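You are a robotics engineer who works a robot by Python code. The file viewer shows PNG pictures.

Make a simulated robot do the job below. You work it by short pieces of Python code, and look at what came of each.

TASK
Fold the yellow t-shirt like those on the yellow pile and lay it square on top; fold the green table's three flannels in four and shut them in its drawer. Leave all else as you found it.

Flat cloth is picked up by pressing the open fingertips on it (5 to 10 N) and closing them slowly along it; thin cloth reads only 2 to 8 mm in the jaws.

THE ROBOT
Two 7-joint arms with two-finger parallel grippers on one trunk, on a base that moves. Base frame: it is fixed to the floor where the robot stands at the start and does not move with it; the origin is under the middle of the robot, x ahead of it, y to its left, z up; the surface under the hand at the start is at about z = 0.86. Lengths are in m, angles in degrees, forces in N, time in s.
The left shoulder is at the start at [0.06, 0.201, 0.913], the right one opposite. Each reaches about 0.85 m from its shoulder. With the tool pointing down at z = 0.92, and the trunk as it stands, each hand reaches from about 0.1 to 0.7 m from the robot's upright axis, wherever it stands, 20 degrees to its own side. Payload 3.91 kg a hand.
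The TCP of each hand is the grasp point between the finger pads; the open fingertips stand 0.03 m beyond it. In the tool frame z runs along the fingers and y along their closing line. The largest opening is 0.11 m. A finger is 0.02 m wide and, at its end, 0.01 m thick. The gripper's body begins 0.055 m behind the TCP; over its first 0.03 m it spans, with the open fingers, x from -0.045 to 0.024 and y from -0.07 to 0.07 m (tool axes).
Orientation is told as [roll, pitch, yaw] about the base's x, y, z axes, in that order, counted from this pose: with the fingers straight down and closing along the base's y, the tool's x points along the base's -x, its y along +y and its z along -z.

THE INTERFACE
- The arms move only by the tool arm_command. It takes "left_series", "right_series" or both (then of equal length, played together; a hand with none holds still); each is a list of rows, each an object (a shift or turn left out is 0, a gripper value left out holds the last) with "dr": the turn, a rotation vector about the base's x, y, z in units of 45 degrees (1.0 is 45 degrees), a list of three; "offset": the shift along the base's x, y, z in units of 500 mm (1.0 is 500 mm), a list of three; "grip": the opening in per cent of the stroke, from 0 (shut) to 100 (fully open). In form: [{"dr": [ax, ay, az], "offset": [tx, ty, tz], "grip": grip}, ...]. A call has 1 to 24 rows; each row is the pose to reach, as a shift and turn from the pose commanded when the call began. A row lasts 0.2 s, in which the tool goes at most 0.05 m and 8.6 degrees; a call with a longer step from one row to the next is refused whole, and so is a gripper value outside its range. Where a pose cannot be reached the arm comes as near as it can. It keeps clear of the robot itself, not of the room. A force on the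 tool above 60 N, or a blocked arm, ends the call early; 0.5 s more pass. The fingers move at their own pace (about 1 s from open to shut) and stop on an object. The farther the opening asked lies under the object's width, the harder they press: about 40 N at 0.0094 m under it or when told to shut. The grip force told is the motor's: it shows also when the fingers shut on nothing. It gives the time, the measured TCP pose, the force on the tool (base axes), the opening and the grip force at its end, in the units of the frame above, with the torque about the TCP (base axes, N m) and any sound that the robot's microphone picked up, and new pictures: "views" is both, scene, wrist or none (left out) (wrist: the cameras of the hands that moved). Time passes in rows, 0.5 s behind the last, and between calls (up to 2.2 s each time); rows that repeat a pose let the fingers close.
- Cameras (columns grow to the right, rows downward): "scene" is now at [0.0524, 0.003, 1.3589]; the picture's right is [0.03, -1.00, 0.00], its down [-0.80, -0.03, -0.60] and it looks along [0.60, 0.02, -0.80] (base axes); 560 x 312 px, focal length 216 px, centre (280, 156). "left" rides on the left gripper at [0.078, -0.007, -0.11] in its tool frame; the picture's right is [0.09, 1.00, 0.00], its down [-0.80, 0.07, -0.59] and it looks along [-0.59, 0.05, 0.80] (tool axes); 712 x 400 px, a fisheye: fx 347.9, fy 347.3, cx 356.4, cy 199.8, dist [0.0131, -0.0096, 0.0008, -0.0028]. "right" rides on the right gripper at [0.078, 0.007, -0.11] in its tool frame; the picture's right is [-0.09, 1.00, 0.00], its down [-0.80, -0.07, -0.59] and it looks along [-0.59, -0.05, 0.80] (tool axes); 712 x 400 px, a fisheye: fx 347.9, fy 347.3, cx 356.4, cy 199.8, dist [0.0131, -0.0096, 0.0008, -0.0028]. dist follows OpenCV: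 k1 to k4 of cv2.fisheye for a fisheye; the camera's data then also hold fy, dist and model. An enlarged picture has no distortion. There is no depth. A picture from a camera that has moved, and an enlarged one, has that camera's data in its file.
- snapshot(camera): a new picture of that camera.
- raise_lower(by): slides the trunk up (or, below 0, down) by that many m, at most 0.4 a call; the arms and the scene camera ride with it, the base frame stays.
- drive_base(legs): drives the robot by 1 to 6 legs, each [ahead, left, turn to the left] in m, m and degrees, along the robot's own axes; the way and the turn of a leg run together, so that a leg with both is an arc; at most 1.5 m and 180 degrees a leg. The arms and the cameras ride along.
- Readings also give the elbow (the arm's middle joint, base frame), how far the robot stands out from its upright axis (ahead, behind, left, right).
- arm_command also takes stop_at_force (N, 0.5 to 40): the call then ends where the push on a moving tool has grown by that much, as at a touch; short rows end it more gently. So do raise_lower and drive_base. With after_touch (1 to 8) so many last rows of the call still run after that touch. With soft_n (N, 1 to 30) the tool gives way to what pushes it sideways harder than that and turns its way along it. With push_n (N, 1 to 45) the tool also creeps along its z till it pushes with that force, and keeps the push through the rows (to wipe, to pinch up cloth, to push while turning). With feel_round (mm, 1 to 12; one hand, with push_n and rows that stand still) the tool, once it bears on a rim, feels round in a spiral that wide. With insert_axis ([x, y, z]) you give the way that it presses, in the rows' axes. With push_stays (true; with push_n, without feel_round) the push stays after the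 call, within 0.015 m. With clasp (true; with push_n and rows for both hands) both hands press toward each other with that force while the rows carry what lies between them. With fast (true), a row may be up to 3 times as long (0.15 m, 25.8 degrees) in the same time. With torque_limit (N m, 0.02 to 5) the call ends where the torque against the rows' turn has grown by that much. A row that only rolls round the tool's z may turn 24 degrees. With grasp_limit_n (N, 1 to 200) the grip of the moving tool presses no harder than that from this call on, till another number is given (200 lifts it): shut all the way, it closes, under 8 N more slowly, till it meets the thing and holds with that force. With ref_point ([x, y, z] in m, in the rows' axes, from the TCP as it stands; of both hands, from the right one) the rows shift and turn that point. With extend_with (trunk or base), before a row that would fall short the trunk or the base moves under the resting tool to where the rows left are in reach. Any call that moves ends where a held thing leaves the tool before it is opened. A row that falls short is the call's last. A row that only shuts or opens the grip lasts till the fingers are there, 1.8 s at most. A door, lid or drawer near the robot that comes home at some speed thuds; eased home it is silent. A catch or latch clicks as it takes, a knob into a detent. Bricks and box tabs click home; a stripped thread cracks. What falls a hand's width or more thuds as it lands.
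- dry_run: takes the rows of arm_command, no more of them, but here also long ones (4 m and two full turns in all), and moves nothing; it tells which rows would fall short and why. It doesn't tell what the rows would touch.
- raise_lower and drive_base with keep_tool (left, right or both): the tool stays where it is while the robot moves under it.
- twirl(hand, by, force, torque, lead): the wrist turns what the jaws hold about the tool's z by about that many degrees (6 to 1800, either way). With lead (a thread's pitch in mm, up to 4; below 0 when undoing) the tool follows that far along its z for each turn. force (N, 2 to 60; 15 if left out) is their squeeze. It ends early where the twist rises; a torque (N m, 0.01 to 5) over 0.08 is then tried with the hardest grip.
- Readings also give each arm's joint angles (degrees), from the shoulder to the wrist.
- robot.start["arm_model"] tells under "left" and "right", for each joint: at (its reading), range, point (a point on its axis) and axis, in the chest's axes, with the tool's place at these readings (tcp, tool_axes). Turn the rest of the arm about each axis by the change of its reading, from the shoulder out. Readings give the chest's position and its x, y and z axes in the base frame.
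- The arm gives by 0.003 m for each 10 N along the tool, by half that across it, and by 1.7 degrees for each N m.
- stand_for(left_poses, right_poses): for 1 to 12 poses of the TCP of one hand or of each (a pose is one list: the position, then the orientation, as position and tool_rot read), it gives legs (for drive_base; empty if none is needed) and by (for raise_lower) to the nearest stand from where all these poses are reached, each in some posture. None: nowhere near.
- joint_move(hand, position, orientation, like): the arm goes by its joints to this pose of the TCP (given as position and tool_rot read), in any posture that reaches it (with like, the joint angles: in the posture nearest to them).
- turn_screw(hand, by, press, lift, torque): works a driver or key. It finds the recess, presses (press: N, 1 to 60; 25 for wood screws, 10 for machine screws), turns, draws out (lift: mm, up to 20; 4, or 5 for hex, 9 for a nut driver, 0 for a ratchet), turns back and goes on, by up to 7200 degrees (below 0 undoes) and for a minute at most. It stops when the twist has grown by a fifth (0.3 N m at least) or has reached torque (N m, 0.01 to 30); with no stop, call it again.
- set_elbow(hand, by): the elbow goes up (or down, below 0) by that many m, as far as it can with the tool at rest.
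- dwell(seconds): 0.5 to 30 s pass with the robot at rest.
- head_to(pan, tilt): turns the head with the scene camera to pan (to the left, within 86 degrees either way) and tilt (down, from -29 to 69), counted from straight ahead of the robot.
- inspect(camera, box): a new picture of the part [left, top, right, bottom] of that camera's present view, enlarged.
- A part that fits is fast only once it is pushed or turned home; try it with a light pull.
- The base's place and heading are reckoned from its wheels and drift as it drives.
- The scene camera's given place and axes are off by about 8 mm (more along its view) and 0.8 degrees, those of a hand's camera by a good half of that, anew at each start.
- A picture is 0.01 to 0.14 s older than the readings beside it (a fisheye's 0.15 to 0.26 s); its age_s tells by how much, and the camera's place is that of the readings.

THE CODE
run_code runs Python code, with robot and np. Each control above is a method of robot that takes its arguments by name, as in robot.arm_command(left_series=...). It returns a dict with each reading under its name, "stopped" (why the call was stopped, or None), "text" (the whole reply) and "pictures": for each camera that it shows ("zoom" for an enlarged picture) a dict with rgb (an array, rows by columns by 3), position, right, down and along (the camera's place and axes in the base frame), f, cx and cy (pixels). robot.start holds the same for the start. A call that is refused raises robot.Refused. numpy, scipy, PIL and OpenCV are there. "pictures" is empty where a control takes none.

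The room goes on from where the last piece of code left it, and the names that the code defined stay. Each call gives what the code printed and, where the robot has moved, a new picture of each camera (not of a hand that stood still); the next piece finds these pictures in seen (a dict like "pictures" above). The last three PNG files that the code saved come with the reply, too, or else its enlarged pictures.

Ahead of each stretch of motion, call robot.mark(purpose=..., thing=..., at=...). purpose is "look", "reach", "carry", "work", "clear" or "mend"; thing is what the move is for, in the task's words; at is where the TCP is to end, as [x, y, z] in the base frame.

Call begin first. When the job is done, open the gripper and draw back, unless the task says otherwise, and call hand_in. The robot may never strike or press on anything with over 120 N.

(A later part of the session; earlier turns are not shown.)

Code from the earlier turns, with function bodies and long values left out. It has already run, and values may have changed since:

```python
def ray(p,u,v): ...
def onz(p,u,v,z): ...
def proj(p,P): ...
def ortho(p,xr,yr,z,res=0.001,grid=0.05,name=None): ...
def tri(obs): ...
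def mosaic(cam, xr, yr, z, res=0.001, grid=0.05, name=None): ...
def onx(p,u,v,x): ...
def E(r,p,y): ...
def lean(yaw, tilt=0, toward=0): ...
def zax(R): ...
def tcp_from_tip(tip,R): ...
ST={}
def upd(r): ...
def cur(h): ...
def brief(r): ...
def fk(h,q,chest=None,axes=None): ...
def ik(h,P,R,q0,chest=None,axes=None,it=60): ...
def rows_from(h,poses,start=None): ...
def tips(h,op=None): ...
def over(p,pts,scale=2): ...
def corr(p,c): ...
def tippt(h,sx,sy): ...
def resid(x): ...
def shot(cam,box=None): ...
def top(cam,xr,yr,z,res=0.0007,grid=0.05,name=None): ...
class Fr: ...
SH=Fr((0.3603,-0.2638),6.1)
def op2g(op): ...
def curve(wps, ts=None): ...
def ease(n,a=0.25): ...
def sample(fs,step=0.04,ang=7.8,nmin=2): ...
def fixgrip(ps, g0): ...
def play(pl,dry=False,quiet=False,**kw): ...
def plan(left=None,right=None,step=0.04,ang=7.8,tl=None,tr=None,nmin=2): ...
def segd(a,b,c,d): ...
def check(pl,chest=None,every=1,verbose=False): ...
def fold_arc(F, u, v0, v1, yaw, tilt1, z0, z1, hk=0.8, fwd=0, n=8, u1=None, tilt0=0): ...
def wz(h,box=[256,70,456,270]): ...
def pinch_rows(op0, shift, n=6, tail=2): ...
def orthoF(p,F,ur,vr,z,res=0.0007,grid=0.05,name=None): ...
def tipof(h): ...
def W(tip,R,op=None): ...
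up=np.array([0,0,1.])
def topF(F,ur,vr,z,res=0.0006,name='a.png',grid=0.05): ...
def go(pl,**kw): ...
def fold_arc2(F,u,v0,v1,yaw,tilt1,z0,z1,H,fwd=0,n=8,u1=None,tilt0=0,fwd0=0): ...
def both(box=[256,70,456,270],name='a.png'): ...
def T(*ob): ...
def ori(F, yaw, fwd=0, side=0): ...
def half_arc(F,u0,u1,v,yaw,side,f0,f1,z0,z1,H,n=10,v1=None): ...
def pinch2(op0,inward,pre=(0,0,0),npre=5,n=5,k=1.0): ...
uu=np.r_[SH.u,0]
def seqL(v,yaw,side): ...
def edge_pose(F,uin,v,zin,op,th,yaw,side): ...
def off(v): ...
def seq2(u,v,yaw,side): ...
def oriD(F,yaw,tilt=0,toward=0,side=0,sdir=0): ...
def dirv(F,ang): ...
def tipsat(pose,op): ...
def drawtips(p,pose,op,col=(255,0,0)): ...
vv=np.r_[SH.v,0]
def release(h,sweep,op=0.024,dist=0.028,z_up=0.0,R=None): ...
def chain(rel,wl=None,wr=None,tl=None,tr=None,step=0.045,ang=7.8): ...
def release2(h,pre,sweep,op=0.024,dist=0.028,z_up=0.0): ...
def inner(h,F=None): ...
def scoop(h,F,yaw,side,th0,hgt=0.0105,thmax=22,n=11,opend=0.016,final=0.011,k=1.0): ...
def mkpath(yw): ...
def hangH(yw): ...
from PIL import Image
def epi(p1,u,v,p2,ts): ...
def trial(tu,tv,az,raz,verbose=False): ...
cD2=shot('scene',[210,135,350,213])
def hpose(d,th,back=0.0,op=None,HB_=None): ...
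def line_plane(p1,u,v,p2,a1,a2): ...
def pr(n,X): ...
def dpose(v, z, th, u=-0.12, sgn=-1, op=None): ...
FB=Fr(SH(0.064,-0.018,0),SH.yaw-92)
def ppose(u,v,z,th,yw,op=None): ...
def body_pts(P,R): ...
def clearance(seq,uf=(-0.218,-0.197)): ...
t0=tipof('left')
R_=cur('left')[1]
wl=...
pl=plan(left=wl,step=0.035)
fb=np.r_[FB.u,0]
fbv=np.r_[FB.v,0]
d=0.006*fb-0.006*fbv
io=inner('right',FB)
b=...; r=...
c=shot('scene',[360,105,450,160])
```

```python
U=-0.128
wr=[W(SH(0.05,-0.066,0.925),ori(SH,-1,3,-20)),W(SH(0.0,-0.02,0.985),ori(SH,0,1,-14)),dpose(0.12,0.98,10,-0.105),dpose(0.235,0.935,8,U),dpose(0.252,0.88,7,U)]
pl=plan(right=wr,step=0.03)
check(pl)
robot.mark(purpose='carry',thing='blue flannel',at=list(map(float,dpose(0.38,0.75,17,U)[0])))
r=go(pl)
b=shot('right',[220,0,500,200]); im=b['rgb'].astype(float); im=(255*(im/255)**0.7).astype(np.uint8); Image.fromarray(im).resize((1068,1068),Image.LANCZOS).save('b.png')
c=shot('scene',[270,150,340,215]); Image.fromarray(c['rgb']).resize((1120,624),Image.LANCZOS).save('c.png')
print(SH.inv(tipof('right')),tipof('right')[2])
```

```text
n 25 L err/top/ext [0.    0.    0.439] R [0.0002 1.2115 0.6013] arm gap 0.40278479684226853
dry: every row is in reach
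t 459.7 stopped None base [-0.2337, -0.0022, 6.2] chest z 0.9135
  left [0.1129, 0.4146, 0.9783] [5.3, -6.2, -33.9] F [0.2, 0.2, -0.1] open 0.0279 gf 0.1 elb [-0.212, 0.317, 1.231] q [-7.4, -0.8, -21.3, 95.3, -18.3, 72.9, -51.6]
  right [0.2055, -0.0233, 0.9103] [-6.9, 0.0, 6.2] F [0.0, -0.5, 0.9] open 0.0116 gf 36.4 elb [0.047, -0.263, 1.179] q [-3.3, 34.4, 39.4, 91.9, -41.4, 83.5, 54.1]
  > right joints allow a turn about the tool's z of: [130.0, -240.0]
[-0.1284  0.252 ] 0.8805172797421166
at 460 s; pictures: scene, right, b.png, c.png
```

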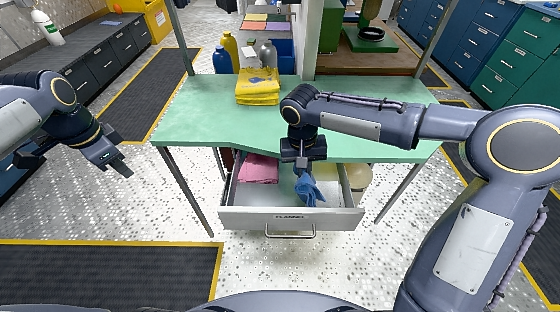

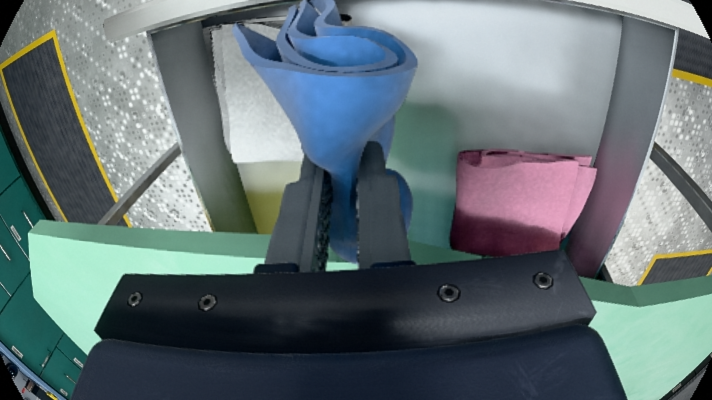

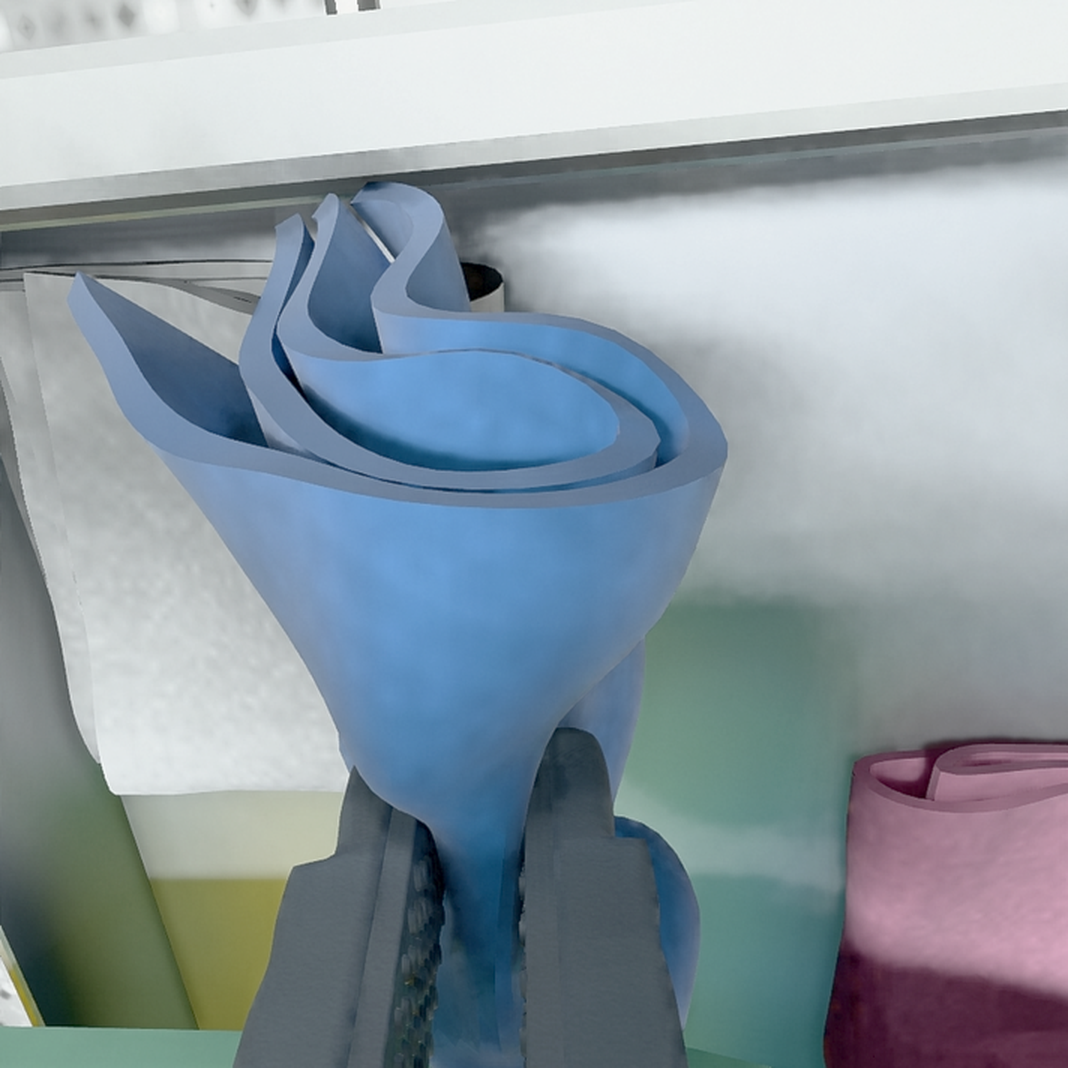

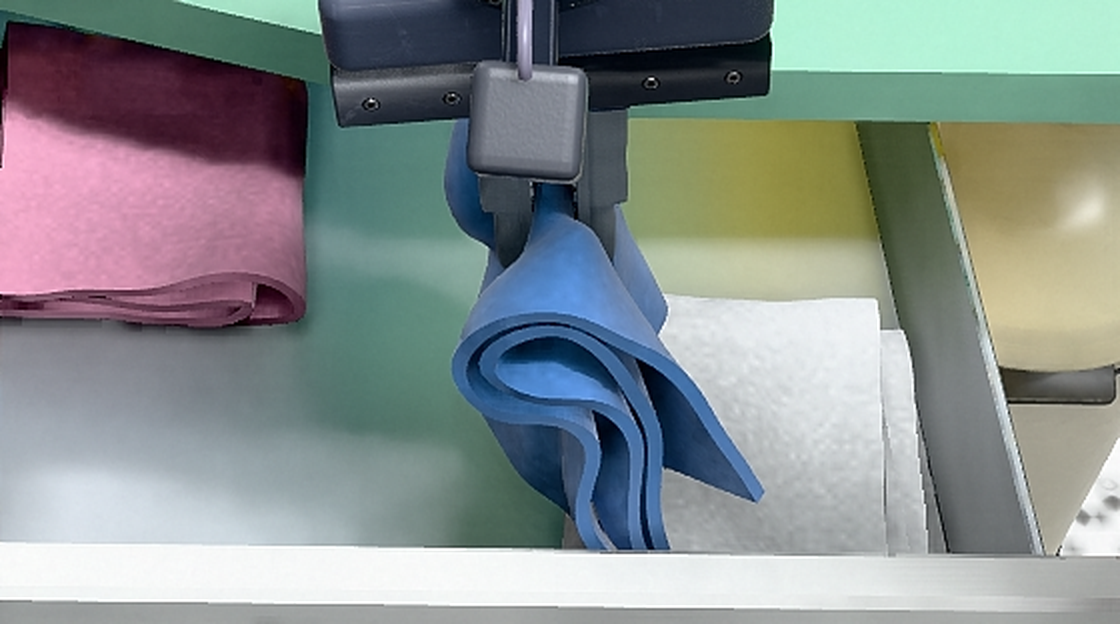

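```python
k=1/1.5
print('top end',end=' ');T((c,758/2,497/2),(b,76*k,277*k))
print('low bend',end=' ');T((c,583/2,505/2),(b,432*k,210*k))
print('spine',end=' ');T((c,457/2,362/2),(b,715*k,445*k))
print('far bulge',end=' ');T((c,445/2,185/2),(b,697*k,915*k))
for z in(0.76,0.78,0.80,0.82):
    print(z,[(SH.inv(X).round(3).tolist(),(proj(c,X)*2).round().tolist()) for X in [onz(b,np.array(x*k),np.array(y*k),z) for x,y in((290,220),(325,200),(360,192))]])
```

```text
top end [-0.1932  0.1966] 0.848 [array([-0.7,  0.5]), array([-1.8,  1.4])]
low bend [-0.1972  0.2473] 0.8499 [array([-1.5,  0.2]), array([-4.3,  1. ])]
spine [-0.1766  0.2833] 0.8903 [array([0.2, 0. ]), array([0.9, 0.2])]
far bulge [-0.1009  0.2826] 0.8724 [array([1.1, 1.7]), array([2.8, 4.4])]
0.76 [([-0.193, 0.202], [696.0, 641.0]), ([-0.195, 0.21], [672.0, 649.0]), ([-0.196, 0.217], [649.0, 651.0])]
0.78 [([-0.194, 0.208], [685.0, 614.0]), ([-0.196, 0.215], [663.0, 621.0]), ([-0.197, 0.222], [641.0, 623.0])]
0.8 [([-0.195, 0.214], [674.0, 585.0]), ([-0.197, 0.221], [653.0, 592.0]), ([-0.198, 0.227], [633.0, 594.0])]
0.82 [([-0.196, 0.22], [662.0, 555.0]), ([-0.198, 0.226], [643.0, 562.0]), ([-0.199, 0.232], [624.0, 563.0])]
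at 460 s; pictures: none, as the robot has not moved
```

```python
U=-0.122
wr=[dpose(0.256,0.862,5,-0.121),dpose(0.278,0.84,3,-0.12),dpose(0.313,0.82,2,-0.12),dpose(0.345,0.797,3,-0.121),dpose(0.368,0.772,7,-0.123),dpose(0.380,0.749,12,-0.124)]
pl=plan(right=wr,step=0.016); clearance(pl['right']); check(pl)
robot.mark(purpose='carry',thing='blue flannel: lay it in the drawer',at=list(map(float,wr[-1][0])))
r=go(pl)
b=shot('right',[120,0,500,260]); im=b['rgb'].astype(float); im=(255*(im/255)**0.7).astype(np.uint8); Image.fromarray(im).resize((1068,1068),Image.LANCZOS).save('b.png')
c=shot('scene',[225,150,325,215]); Image.fromarray(c['rgb']).resize((1120,624),Image.LANCZOS).save('c.png')
```

```text
clear of front 0.041, table 0.055, side walls 0.015
n 17 L err/top/ext [0.     0.     0.4393] R [0.0001 0.     0.4932] arm gap 0.28676255030763353
dry: every row is in reach
t 464.1 stopped None base [-0.2337, -0.0022, 6.2] chest z 0.9138
  left [0.1128, 0.4151, 0.9782] [5.3, -6.3, -33.9] F [0.0, 0.1, -0.2] open 0.0279 gf 0.2 elb [-0.212, 0.317, 1.231] q [-7.4, -0.8, -21.3, 95.3, -18.4, 72.9, -51.6]
  right [0.1959, 0.1076, 0.7782] [-11.9, -0.3, 6.1] F [0.5, -0.4, 2.9] open 0.0112 gf 35.2 elb [0.115, -0.126, 1.108] q [-21.6, 60.3, 29.6, 82.0, -50.2, 76.7, 70.3]
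  > right joints allow a turn about the tool's z of: [170.0, -250.0]
at 464 s; pictures: scene, right, b.png, c.png
```

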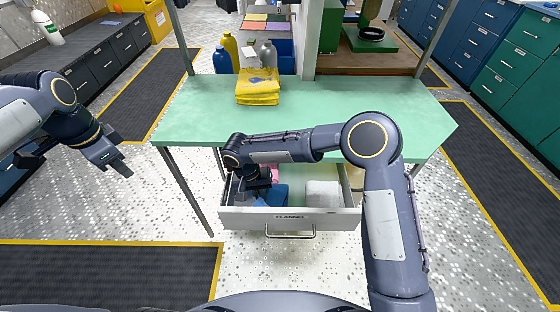

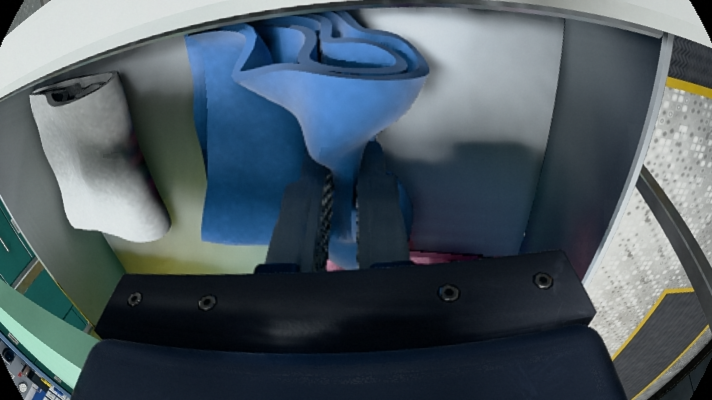

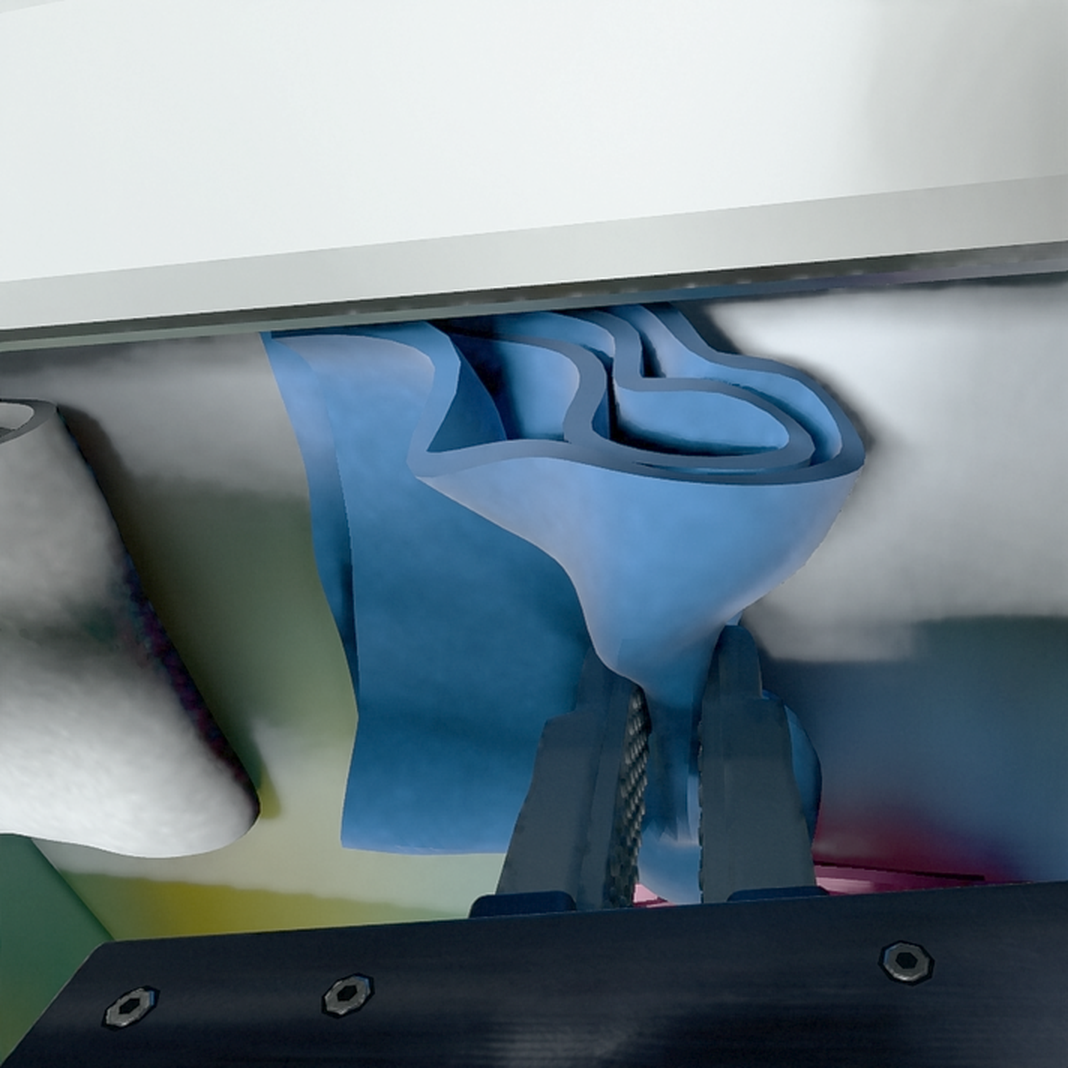

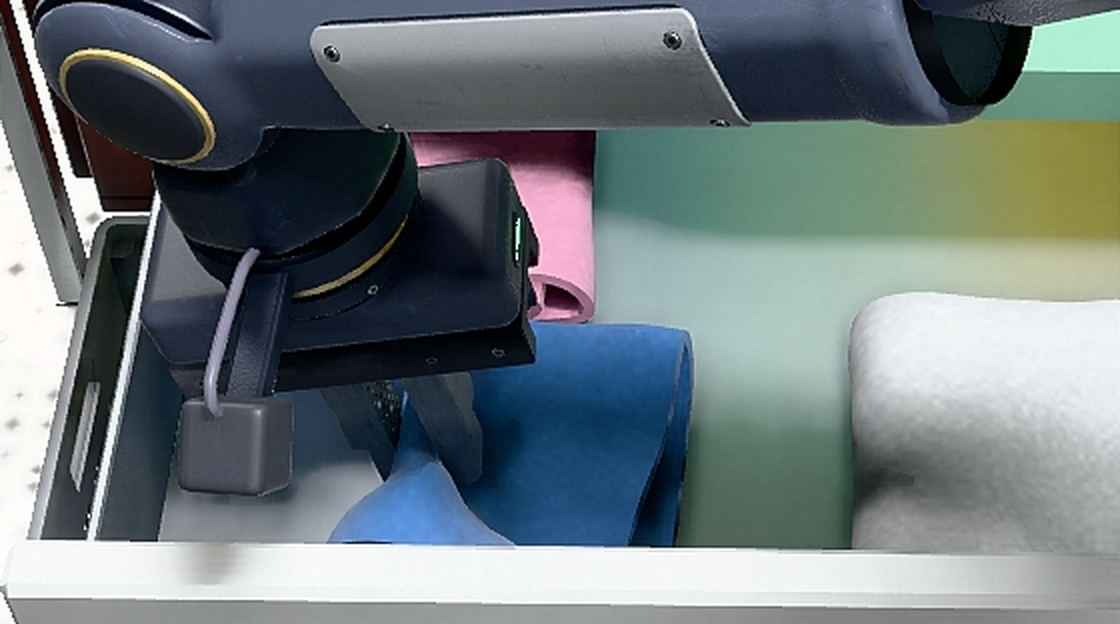

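```python
R_=cur('right')[1]; t0=tipof('right'); t1=t0+uu*0.005+vv*0.003+up*0.001
rel={'right':[W(t1,R_),W(t1,R_,0.034),W(t1,R_),W(t1+vv*0.001+up*0.004,R_),W(t1+vv*0.006+up*0.016,R_),W(t1+vv*0.014+up*0.035,R_),W(t1+vv*0.016+up*0.06,R_)]}
pl=chain(rel,None,[dpose(0.35,0.90,2,-0.125)],step=0.03); clearance(pl['right'])
robot.mark(purpose='clear',thing='blue flannel',at=list(map(float,pl['right'][-1][0])))
r=go(pl)
b=shot('right',[212,0,502,170]); im=b['rgb'].astype(float); im=(255*(im/255)**0.8).astype(np.uint8); Image.fromarray(im).resize((1068,1068),Image.LANCZOS).save('b.png')
q=orthoF(b,SH,(-0.21,-0.02),(0.22,0.49),0.74,res=0.00025,name='a.png')
c=shot('scene',[215,140,365,224]); Image.fromarray(c['rgb']).resize((1120,624),Image.LANCZOS).save('c.png')
```

```text
clear of front 0.041, table 0.065, side walls 0.015
dry: every row is in reach
t 471.7 stopped None base [-0.2337, -0.0022, 6.2] chest z 0.9139
  left [0.1128, 0.4149, 0.9783] [5.3, -6.3, -33.9] F [0.3, 0.2, -0.1] open 0.0279 gf 0.1 elb [-0.211, 0.317, 1.231] q [-7.4, -0.8, -21.3, 95.3, -18.3, 72.9, -51.6]
  right [0.1985, 0.0718, 0.9302] [-2.2, -0.1, 6.2] F [0.3, -0.4, 1.0] open 0.0343 gf 0.0 elb [0.071, -0.206, 1.168] q [-14.7, 42.6, 39.5, 80.4, -39.8, 85.9, 60.2]
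  > right joints allow a turn about the tool's z of: [130.0, -250.0]
at 472 s; pictures: scene, right, b.png, a.png, c.png
```

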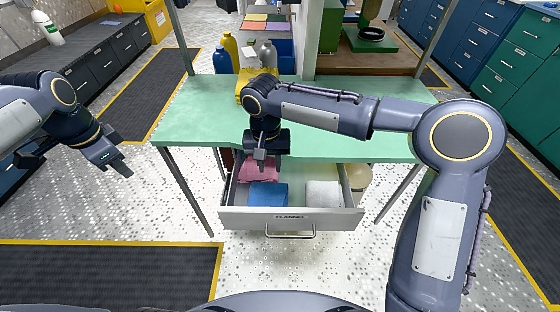

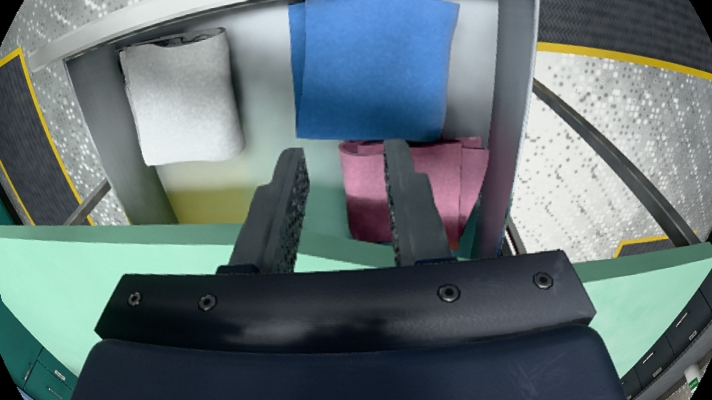

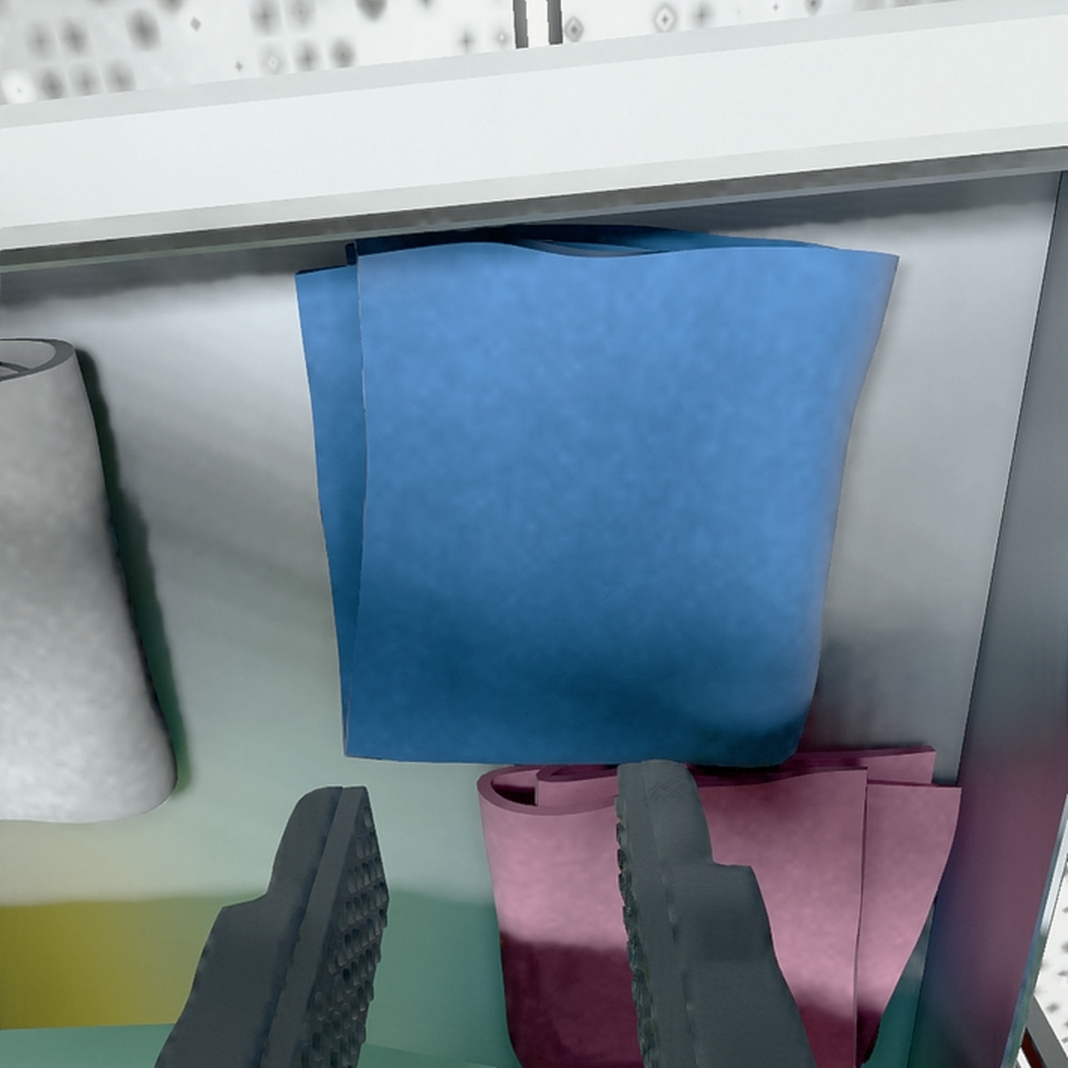

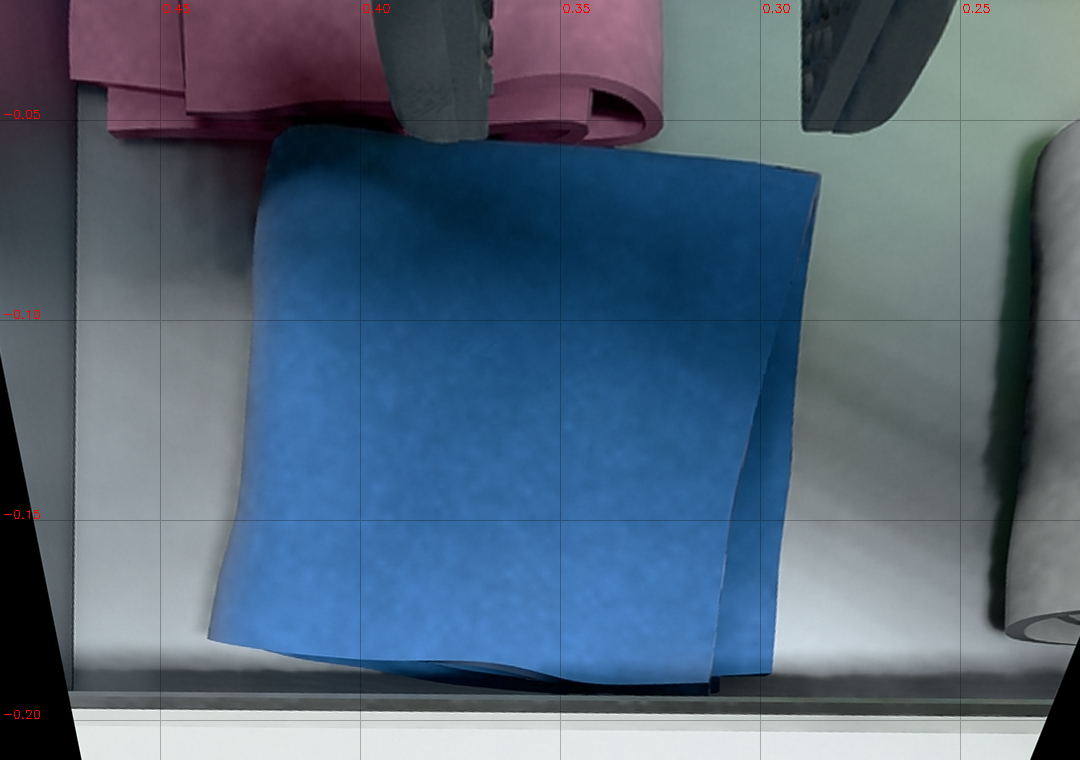

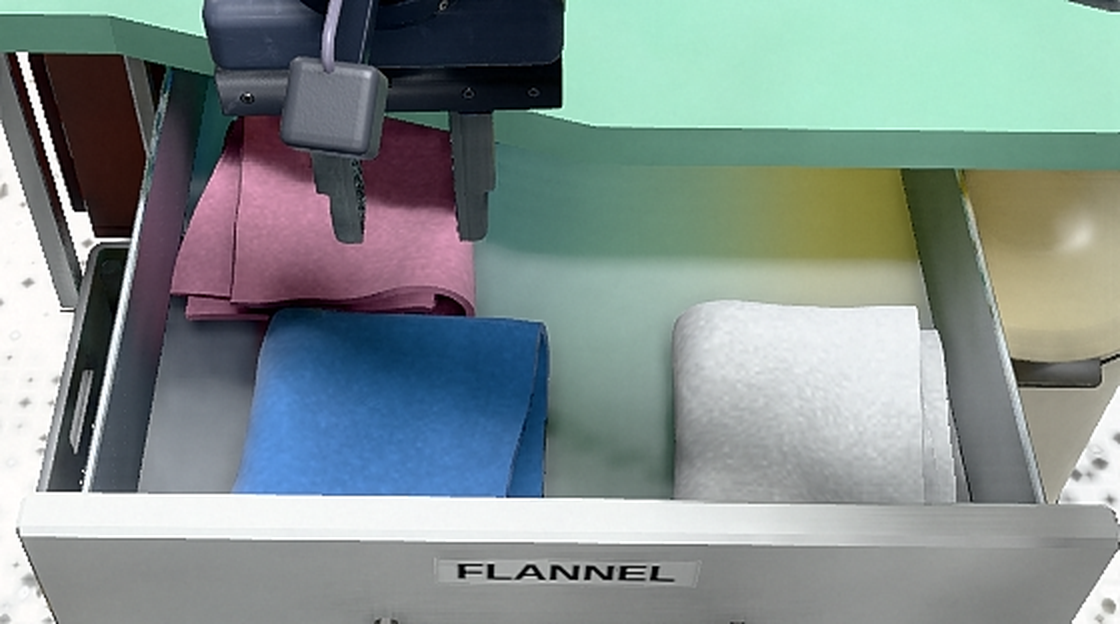

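```python
HB=SH(-0.008,0.2895,0.7595)
pre=hpose(0.25,31,0.045,0.025)
pl=plan(right=[W(SH(-0.215,0.315,0.90),ori(SH,50,10,0),0.028),W(SH(-0.266,0.292,0.84),ori(SH,85,22,0),0.025),pre],step=0.035,tr=[0,0.5,0.82,1])
clearance(pl['right']); check(pl)
robot.mark(purpose='reach',thing='drawer handle',at=list(map(float,hpose(0.25,31)[0])))
r=go(pl)
b=shot('right',[176,0,536,300]); im=b['rgb'].astype(float); im=(255*(im/255)**0.8).astype(np.uint8); Image.fromarray(im).save('b.png')
print(proj(b,HB-0.25*uu+vv*0.03),proj(b,HB-0.25*uu-vv*0.04))
```

```text
clear of front 0.074, table 0.138, side walls 0.104
n 19 L err/top/ext [0.    0.    0.439] R [0.0001 0.     0.4952] arm gap 0.2667950705445767
dry: every row is in reach
t 475.9 stopped None base [-0.2337, -0.0022, 6.2] chest z 0.9137
  left [0.113, 0.4148, 0.9782] [5.3, -6.2, -33.9] F [-0.1, 0.3, -0.3] open 0.0279 gf 0.1 elb [-0.211, 0.317, 1.231] q [-7.4, -0.7, -21.3, 95.2, -18.3, 72.9, -51.6]
  right [0.0438, -0.0069, 0.8079] [-30.7, 0.1, 96.1] F [0.3, -0.3, 0.9] open 0.0262 gf 0.1 elb [0.031, -0.228, 1.197] q [-16.0, 33.4, 49.4, 141.9, -81.7, 62.1, 37.6]
  > right joints allow a turn about the tool's z of: [130.0, -210.0]
[344.4963 439.6448] [318.879  234.2432]
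at 476 s; pictures: scene, right, b.png
```

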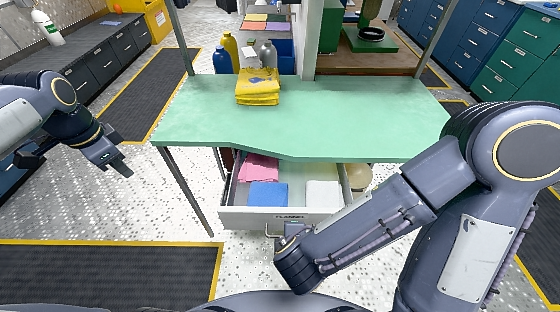

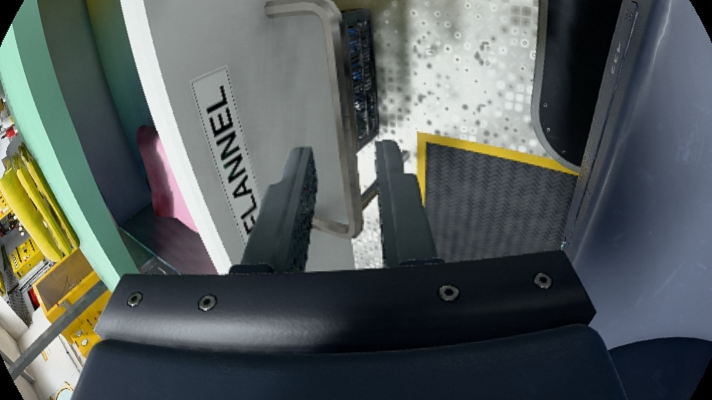

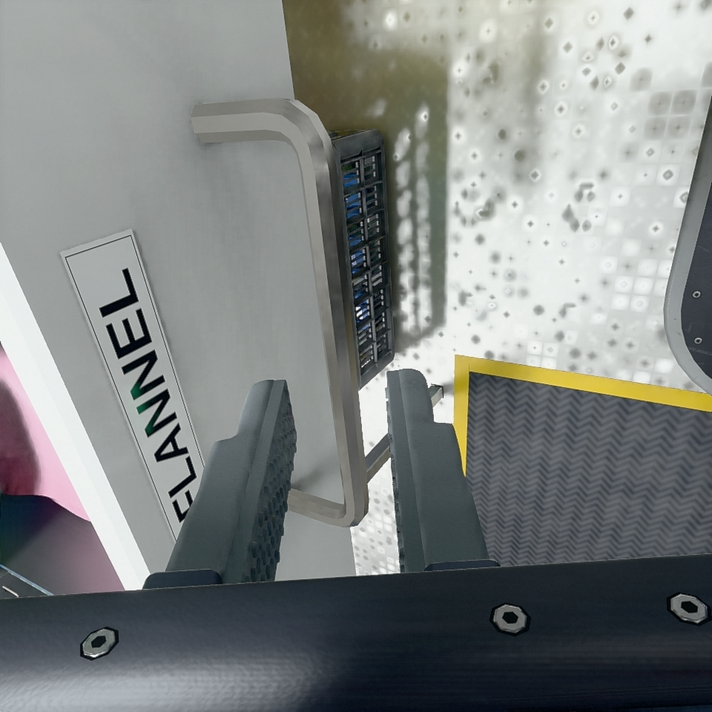

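```python
gr=hpose(0.252,31)
pg=plan(right=[gr],step=0.016); last=pg['right'][-1]
r=go({'right':pg['right']+[(last[0],last[1],0.0),(last[0],last[1],0.0)]},grasp_limit_n=20)
if 0.004<ST['right_opening']<0.014 and not r['stopped']:
    robot.mark(purpose='work',thing='drawer: push shut',at=list(map(float,hpose(0,78)[0])))
    pl=plan(right=[hpose(0.205,39),hpose(0.16,48),hpose(0.10,63),hpose(0.05,75),hpose(0.022,78)],step=0.016,ang=4); clearance(pl['right'][-8:],uf=(5,6)); print(len(pl['right']))
    r=go(pl,soft_n=8)
    print(SH.inv(tipof('right')),tipof('right')[2])
    if not r['stopped']:
        r=brief(robot.arm_command(right_series=[{'offset':off(uu*0.004*(i+1))} for i in range(8)],stop_at_force=10))
        print(SH.inv(tipof('right')),tipof('right')[2])
c=shot('scene',[210,135,350,213]); Image.fromarray(c['rgb']).resize((1120,624),Image.LANCZOS).save('c.png')
```

```text
dry: every row is in reach
t 479.2 stopped None base [-0.2337, -0.0022, 6.2] chest z 0.914
  left [0.1128, 0.4147, 0.9783] [5.3, -6.2, -33.9] F [0.1, 0.3, -0.3] open 0.0279 gf 0.1 elb [-0.211, 0.317, 1.231] q [-7.4, -0.7, -21.3, 95.3, -18.3, 72.8, -51.6]
  right [0.0655, -0.004, 0.7712] [-31.1, 0.2, 95.8] F [1.4, -1.9, 5.9] open 0.0099 gf 19.7 elb [0.07, -0.204, 1.169] q [-15.3, 42.5, 42.2, 141.2, -95.0, 62.8, 43.9]
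  > right joints allow a turn about the tool's z of: [130.0, -210.0]
clear of front 5.081, table 0.039, side walls 0.073
20
dry: every row is in reach
t 483.6 stopped None base [-0.2337, -0.0022, 6.2] chest z 0.9139
  left [0.1128, 0.4146, 0.9785] [5.3, -6.2, -33.9] F [-0.2, 0.0, -0.2] open 0.0279 gf 0.2 elb [-0.211, 0.317, 1.231] q [-7.4, -0.7, -21.3, 95.3, -18.3, 72.8, -51.6]
  right [0.2864, 0.0178, 0.7612] [-77.9, 0.0, 96.1] F [-2.7, -4.1, 1.4] open 0.0099 gf 20.3 elb [0.141, -0.15, 1.075] q [-13.6, 64.6, 12.1, 119.9, -155.5, 86.8, 61.1]
  > right joints allow a turn about the tool's z of: [120.0, -250.0]
[-0.0142  0.2879] 0.7549114431128854
t 485.7 stopped stopped in row 8 (right hand): the force on the tool changed by as much as was asked; the commanded pose now lies on the row's line, as far along as the tool got base [-0.2336, -0.0021, 6.2] chest z 0.9139
  left [0.1128, 0.4149, 0.9784] [5.3, -6.2, -33.9] F [-0.1, 0.3, -0.2] open 0.0279 gf 0.0 elb [-0.211, 0.317, 1.231] q [-7.4, -0.7, -21.3, 95.3, -18.3, 72.8, -51.6]
  right [0.3085, 0.0199, 0.7611] [-78.1, 0.0, 96.1] F [-2.9, -2.9, 3.0] open 0.0099 gf 19.6 elb [0.142, -0.153, 1.075] q [-12.9, 64.4, 11.3, 116.2, -156.6, 83.0, 60.1]
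  > right joints allow a turn about the tool's z of: [120.0, -250.0]
  > heard: click
  > stopped in row 8 (right hand): the force on the tool changed by as much as was asked; the commanded pose now lies on the row's line, as far along as the tool got
[0.008  0.2876] 0.7549138744381011
at 486 s; pictures: scene, right, c.png
```

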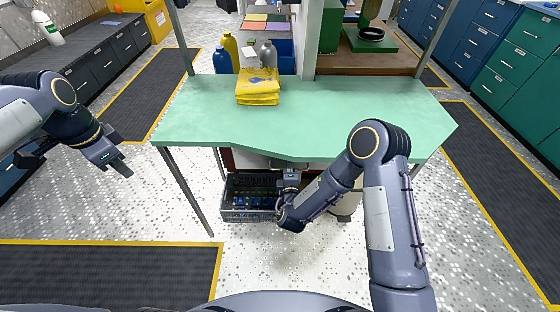

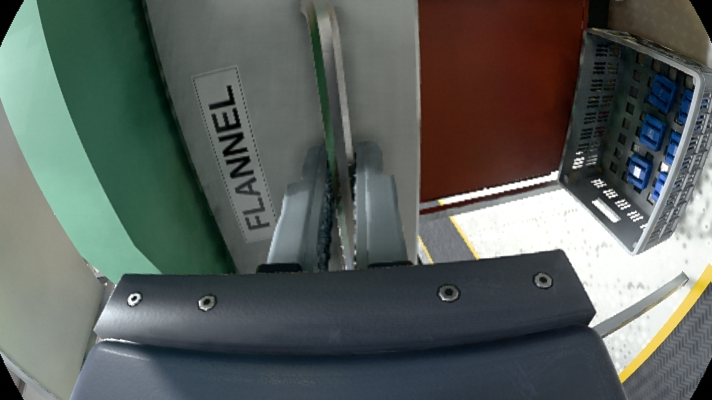

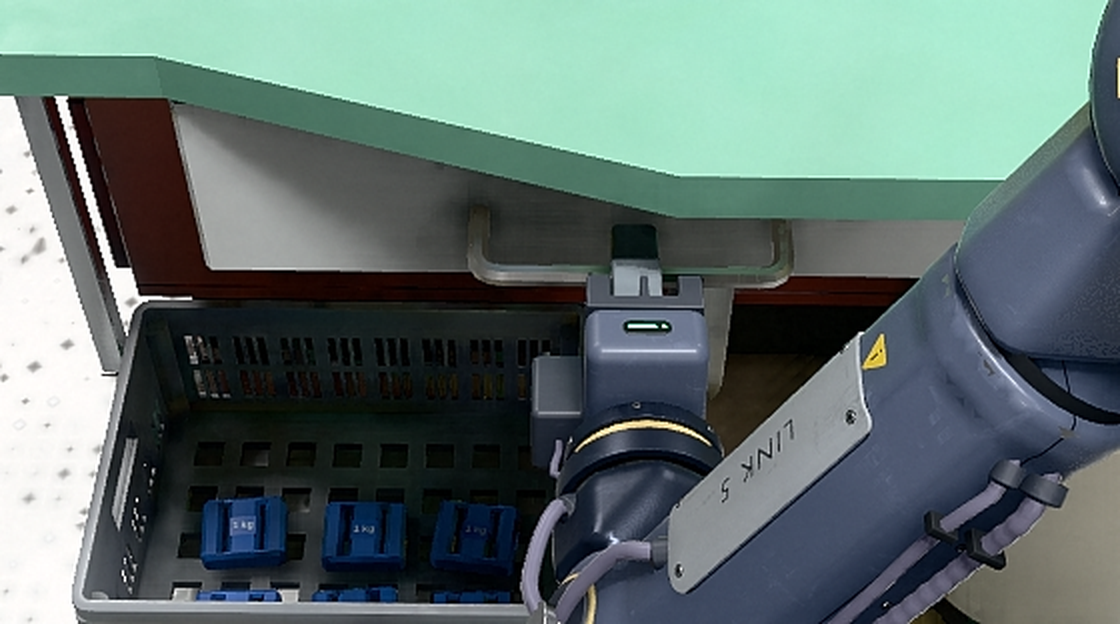

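```python
t0=tipof('right'); R_=cur('right')[1]; zr=zax(R_)
rel={'right':[W(t0,R_,0.035),W(t0,R_),W(t0-zr*0.008,R_),W(t0-zr*0.03,R_)]}
pl=chain(rel,None,[W(SH(-0.12,0.24,0.80),ori(SH,82,64,0),0.045),W(SH(-0.22,0.02,0.93),ori(SH,50,12,0),0.06)],tr=[0,0.35,1],step=0.04)
check(pl)
robot.mark(purpose='clear',thing='drawer',at=list(map(float,pl['right'][-1][0])))
r=go(pl,grasp_limit_n=200)
c=shot('scene',[210,135,350,213]); Image.fromarray(np.vstack([c['rgb'],cD2['rgb']])).resize((840,936),Image.LANCZOS).save('c.png')
a=shot('scene',[222,60,295,112]); Image.fromarray(a['rgb']).resize((1120,624),Image.LANCZOS).save('a.png')
p=shot('scene'); Image.fromarray(p['rgb']).resize((1120,624),Image.LANCZOS).save('b.png')
```

```text
n 20 L err/top/ext [0.     0.     0.4393] R [0.0002 0.     0.3536] arm gap 0.324926514843683
dry: every row is in reach
t 491.0 stopped None base [-0.2337, -0.0022, 6.2] chest z 0.9139
  left [0.1128, 0.4142, 0.9786] [5.3, -6.2, -33.9] F [0.2, 0.0, -0.1] open 0.0279 gf 0.1 elb [-0.211, 0.317, 1.231] q [-7.4, -0.6, -21.3, 95.2, -18.3, 72.8, -51.6]
  right [0.1334, -0.2669, 0.9591] [-9.2, -7.8, 57.0] F [0.3, -0.3, 0.6] open 0.0598 gf 0.1 elb [-0.212, -0.309, 1.228] q [8.7, -12.4, 5.4, 114.4, -19.3, 65.3, -49.6]
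  > right joints allow a turn about the tool's z of: [300.0, -130.0]
at 491 s; pictures: scene, right, c.png, a.png, b.png
```

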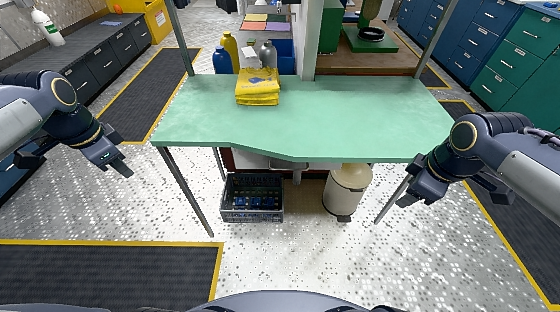

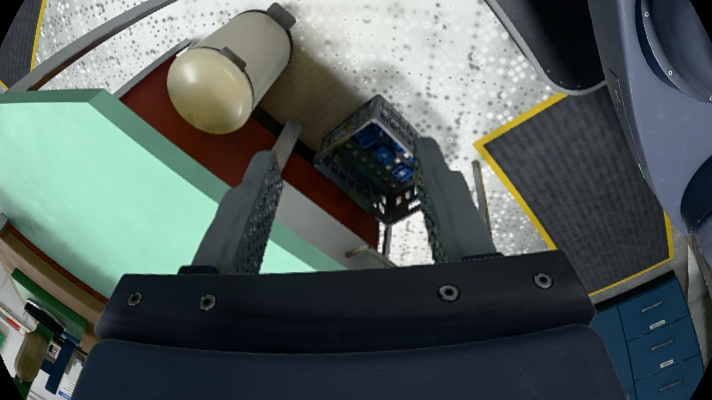

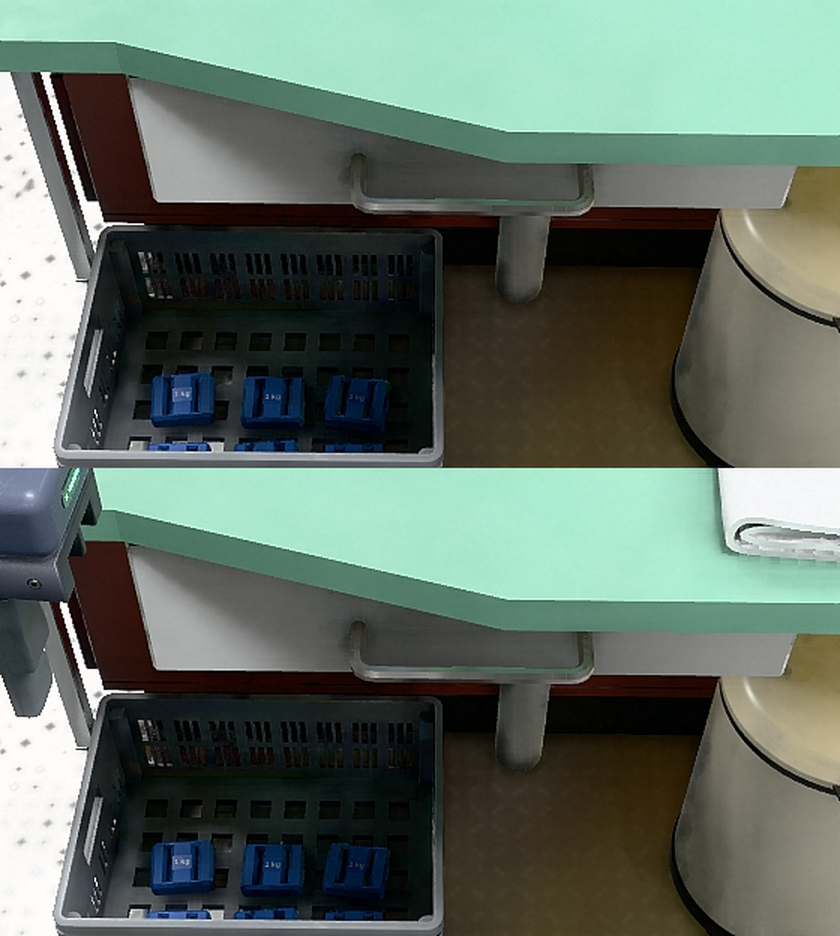

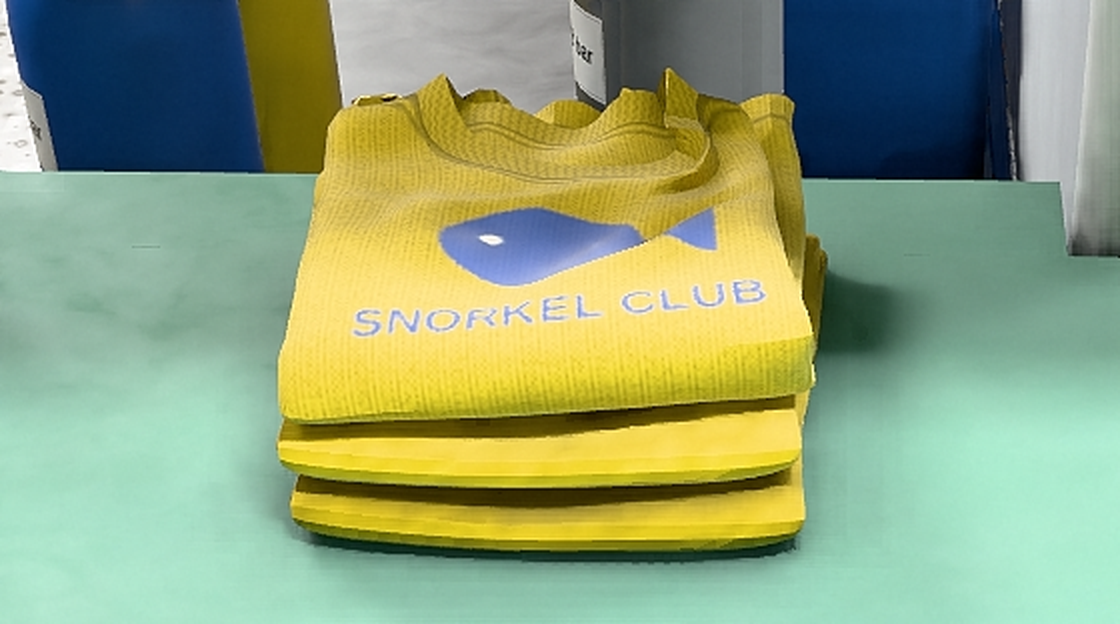

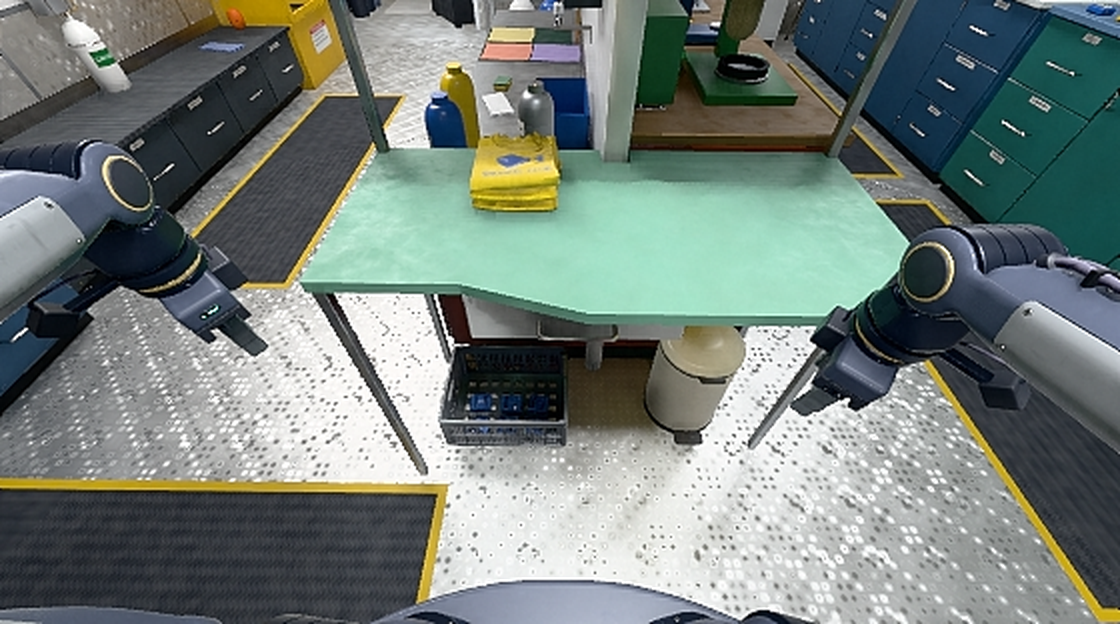

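Request:
hand_in()

```text
Handed in.
```

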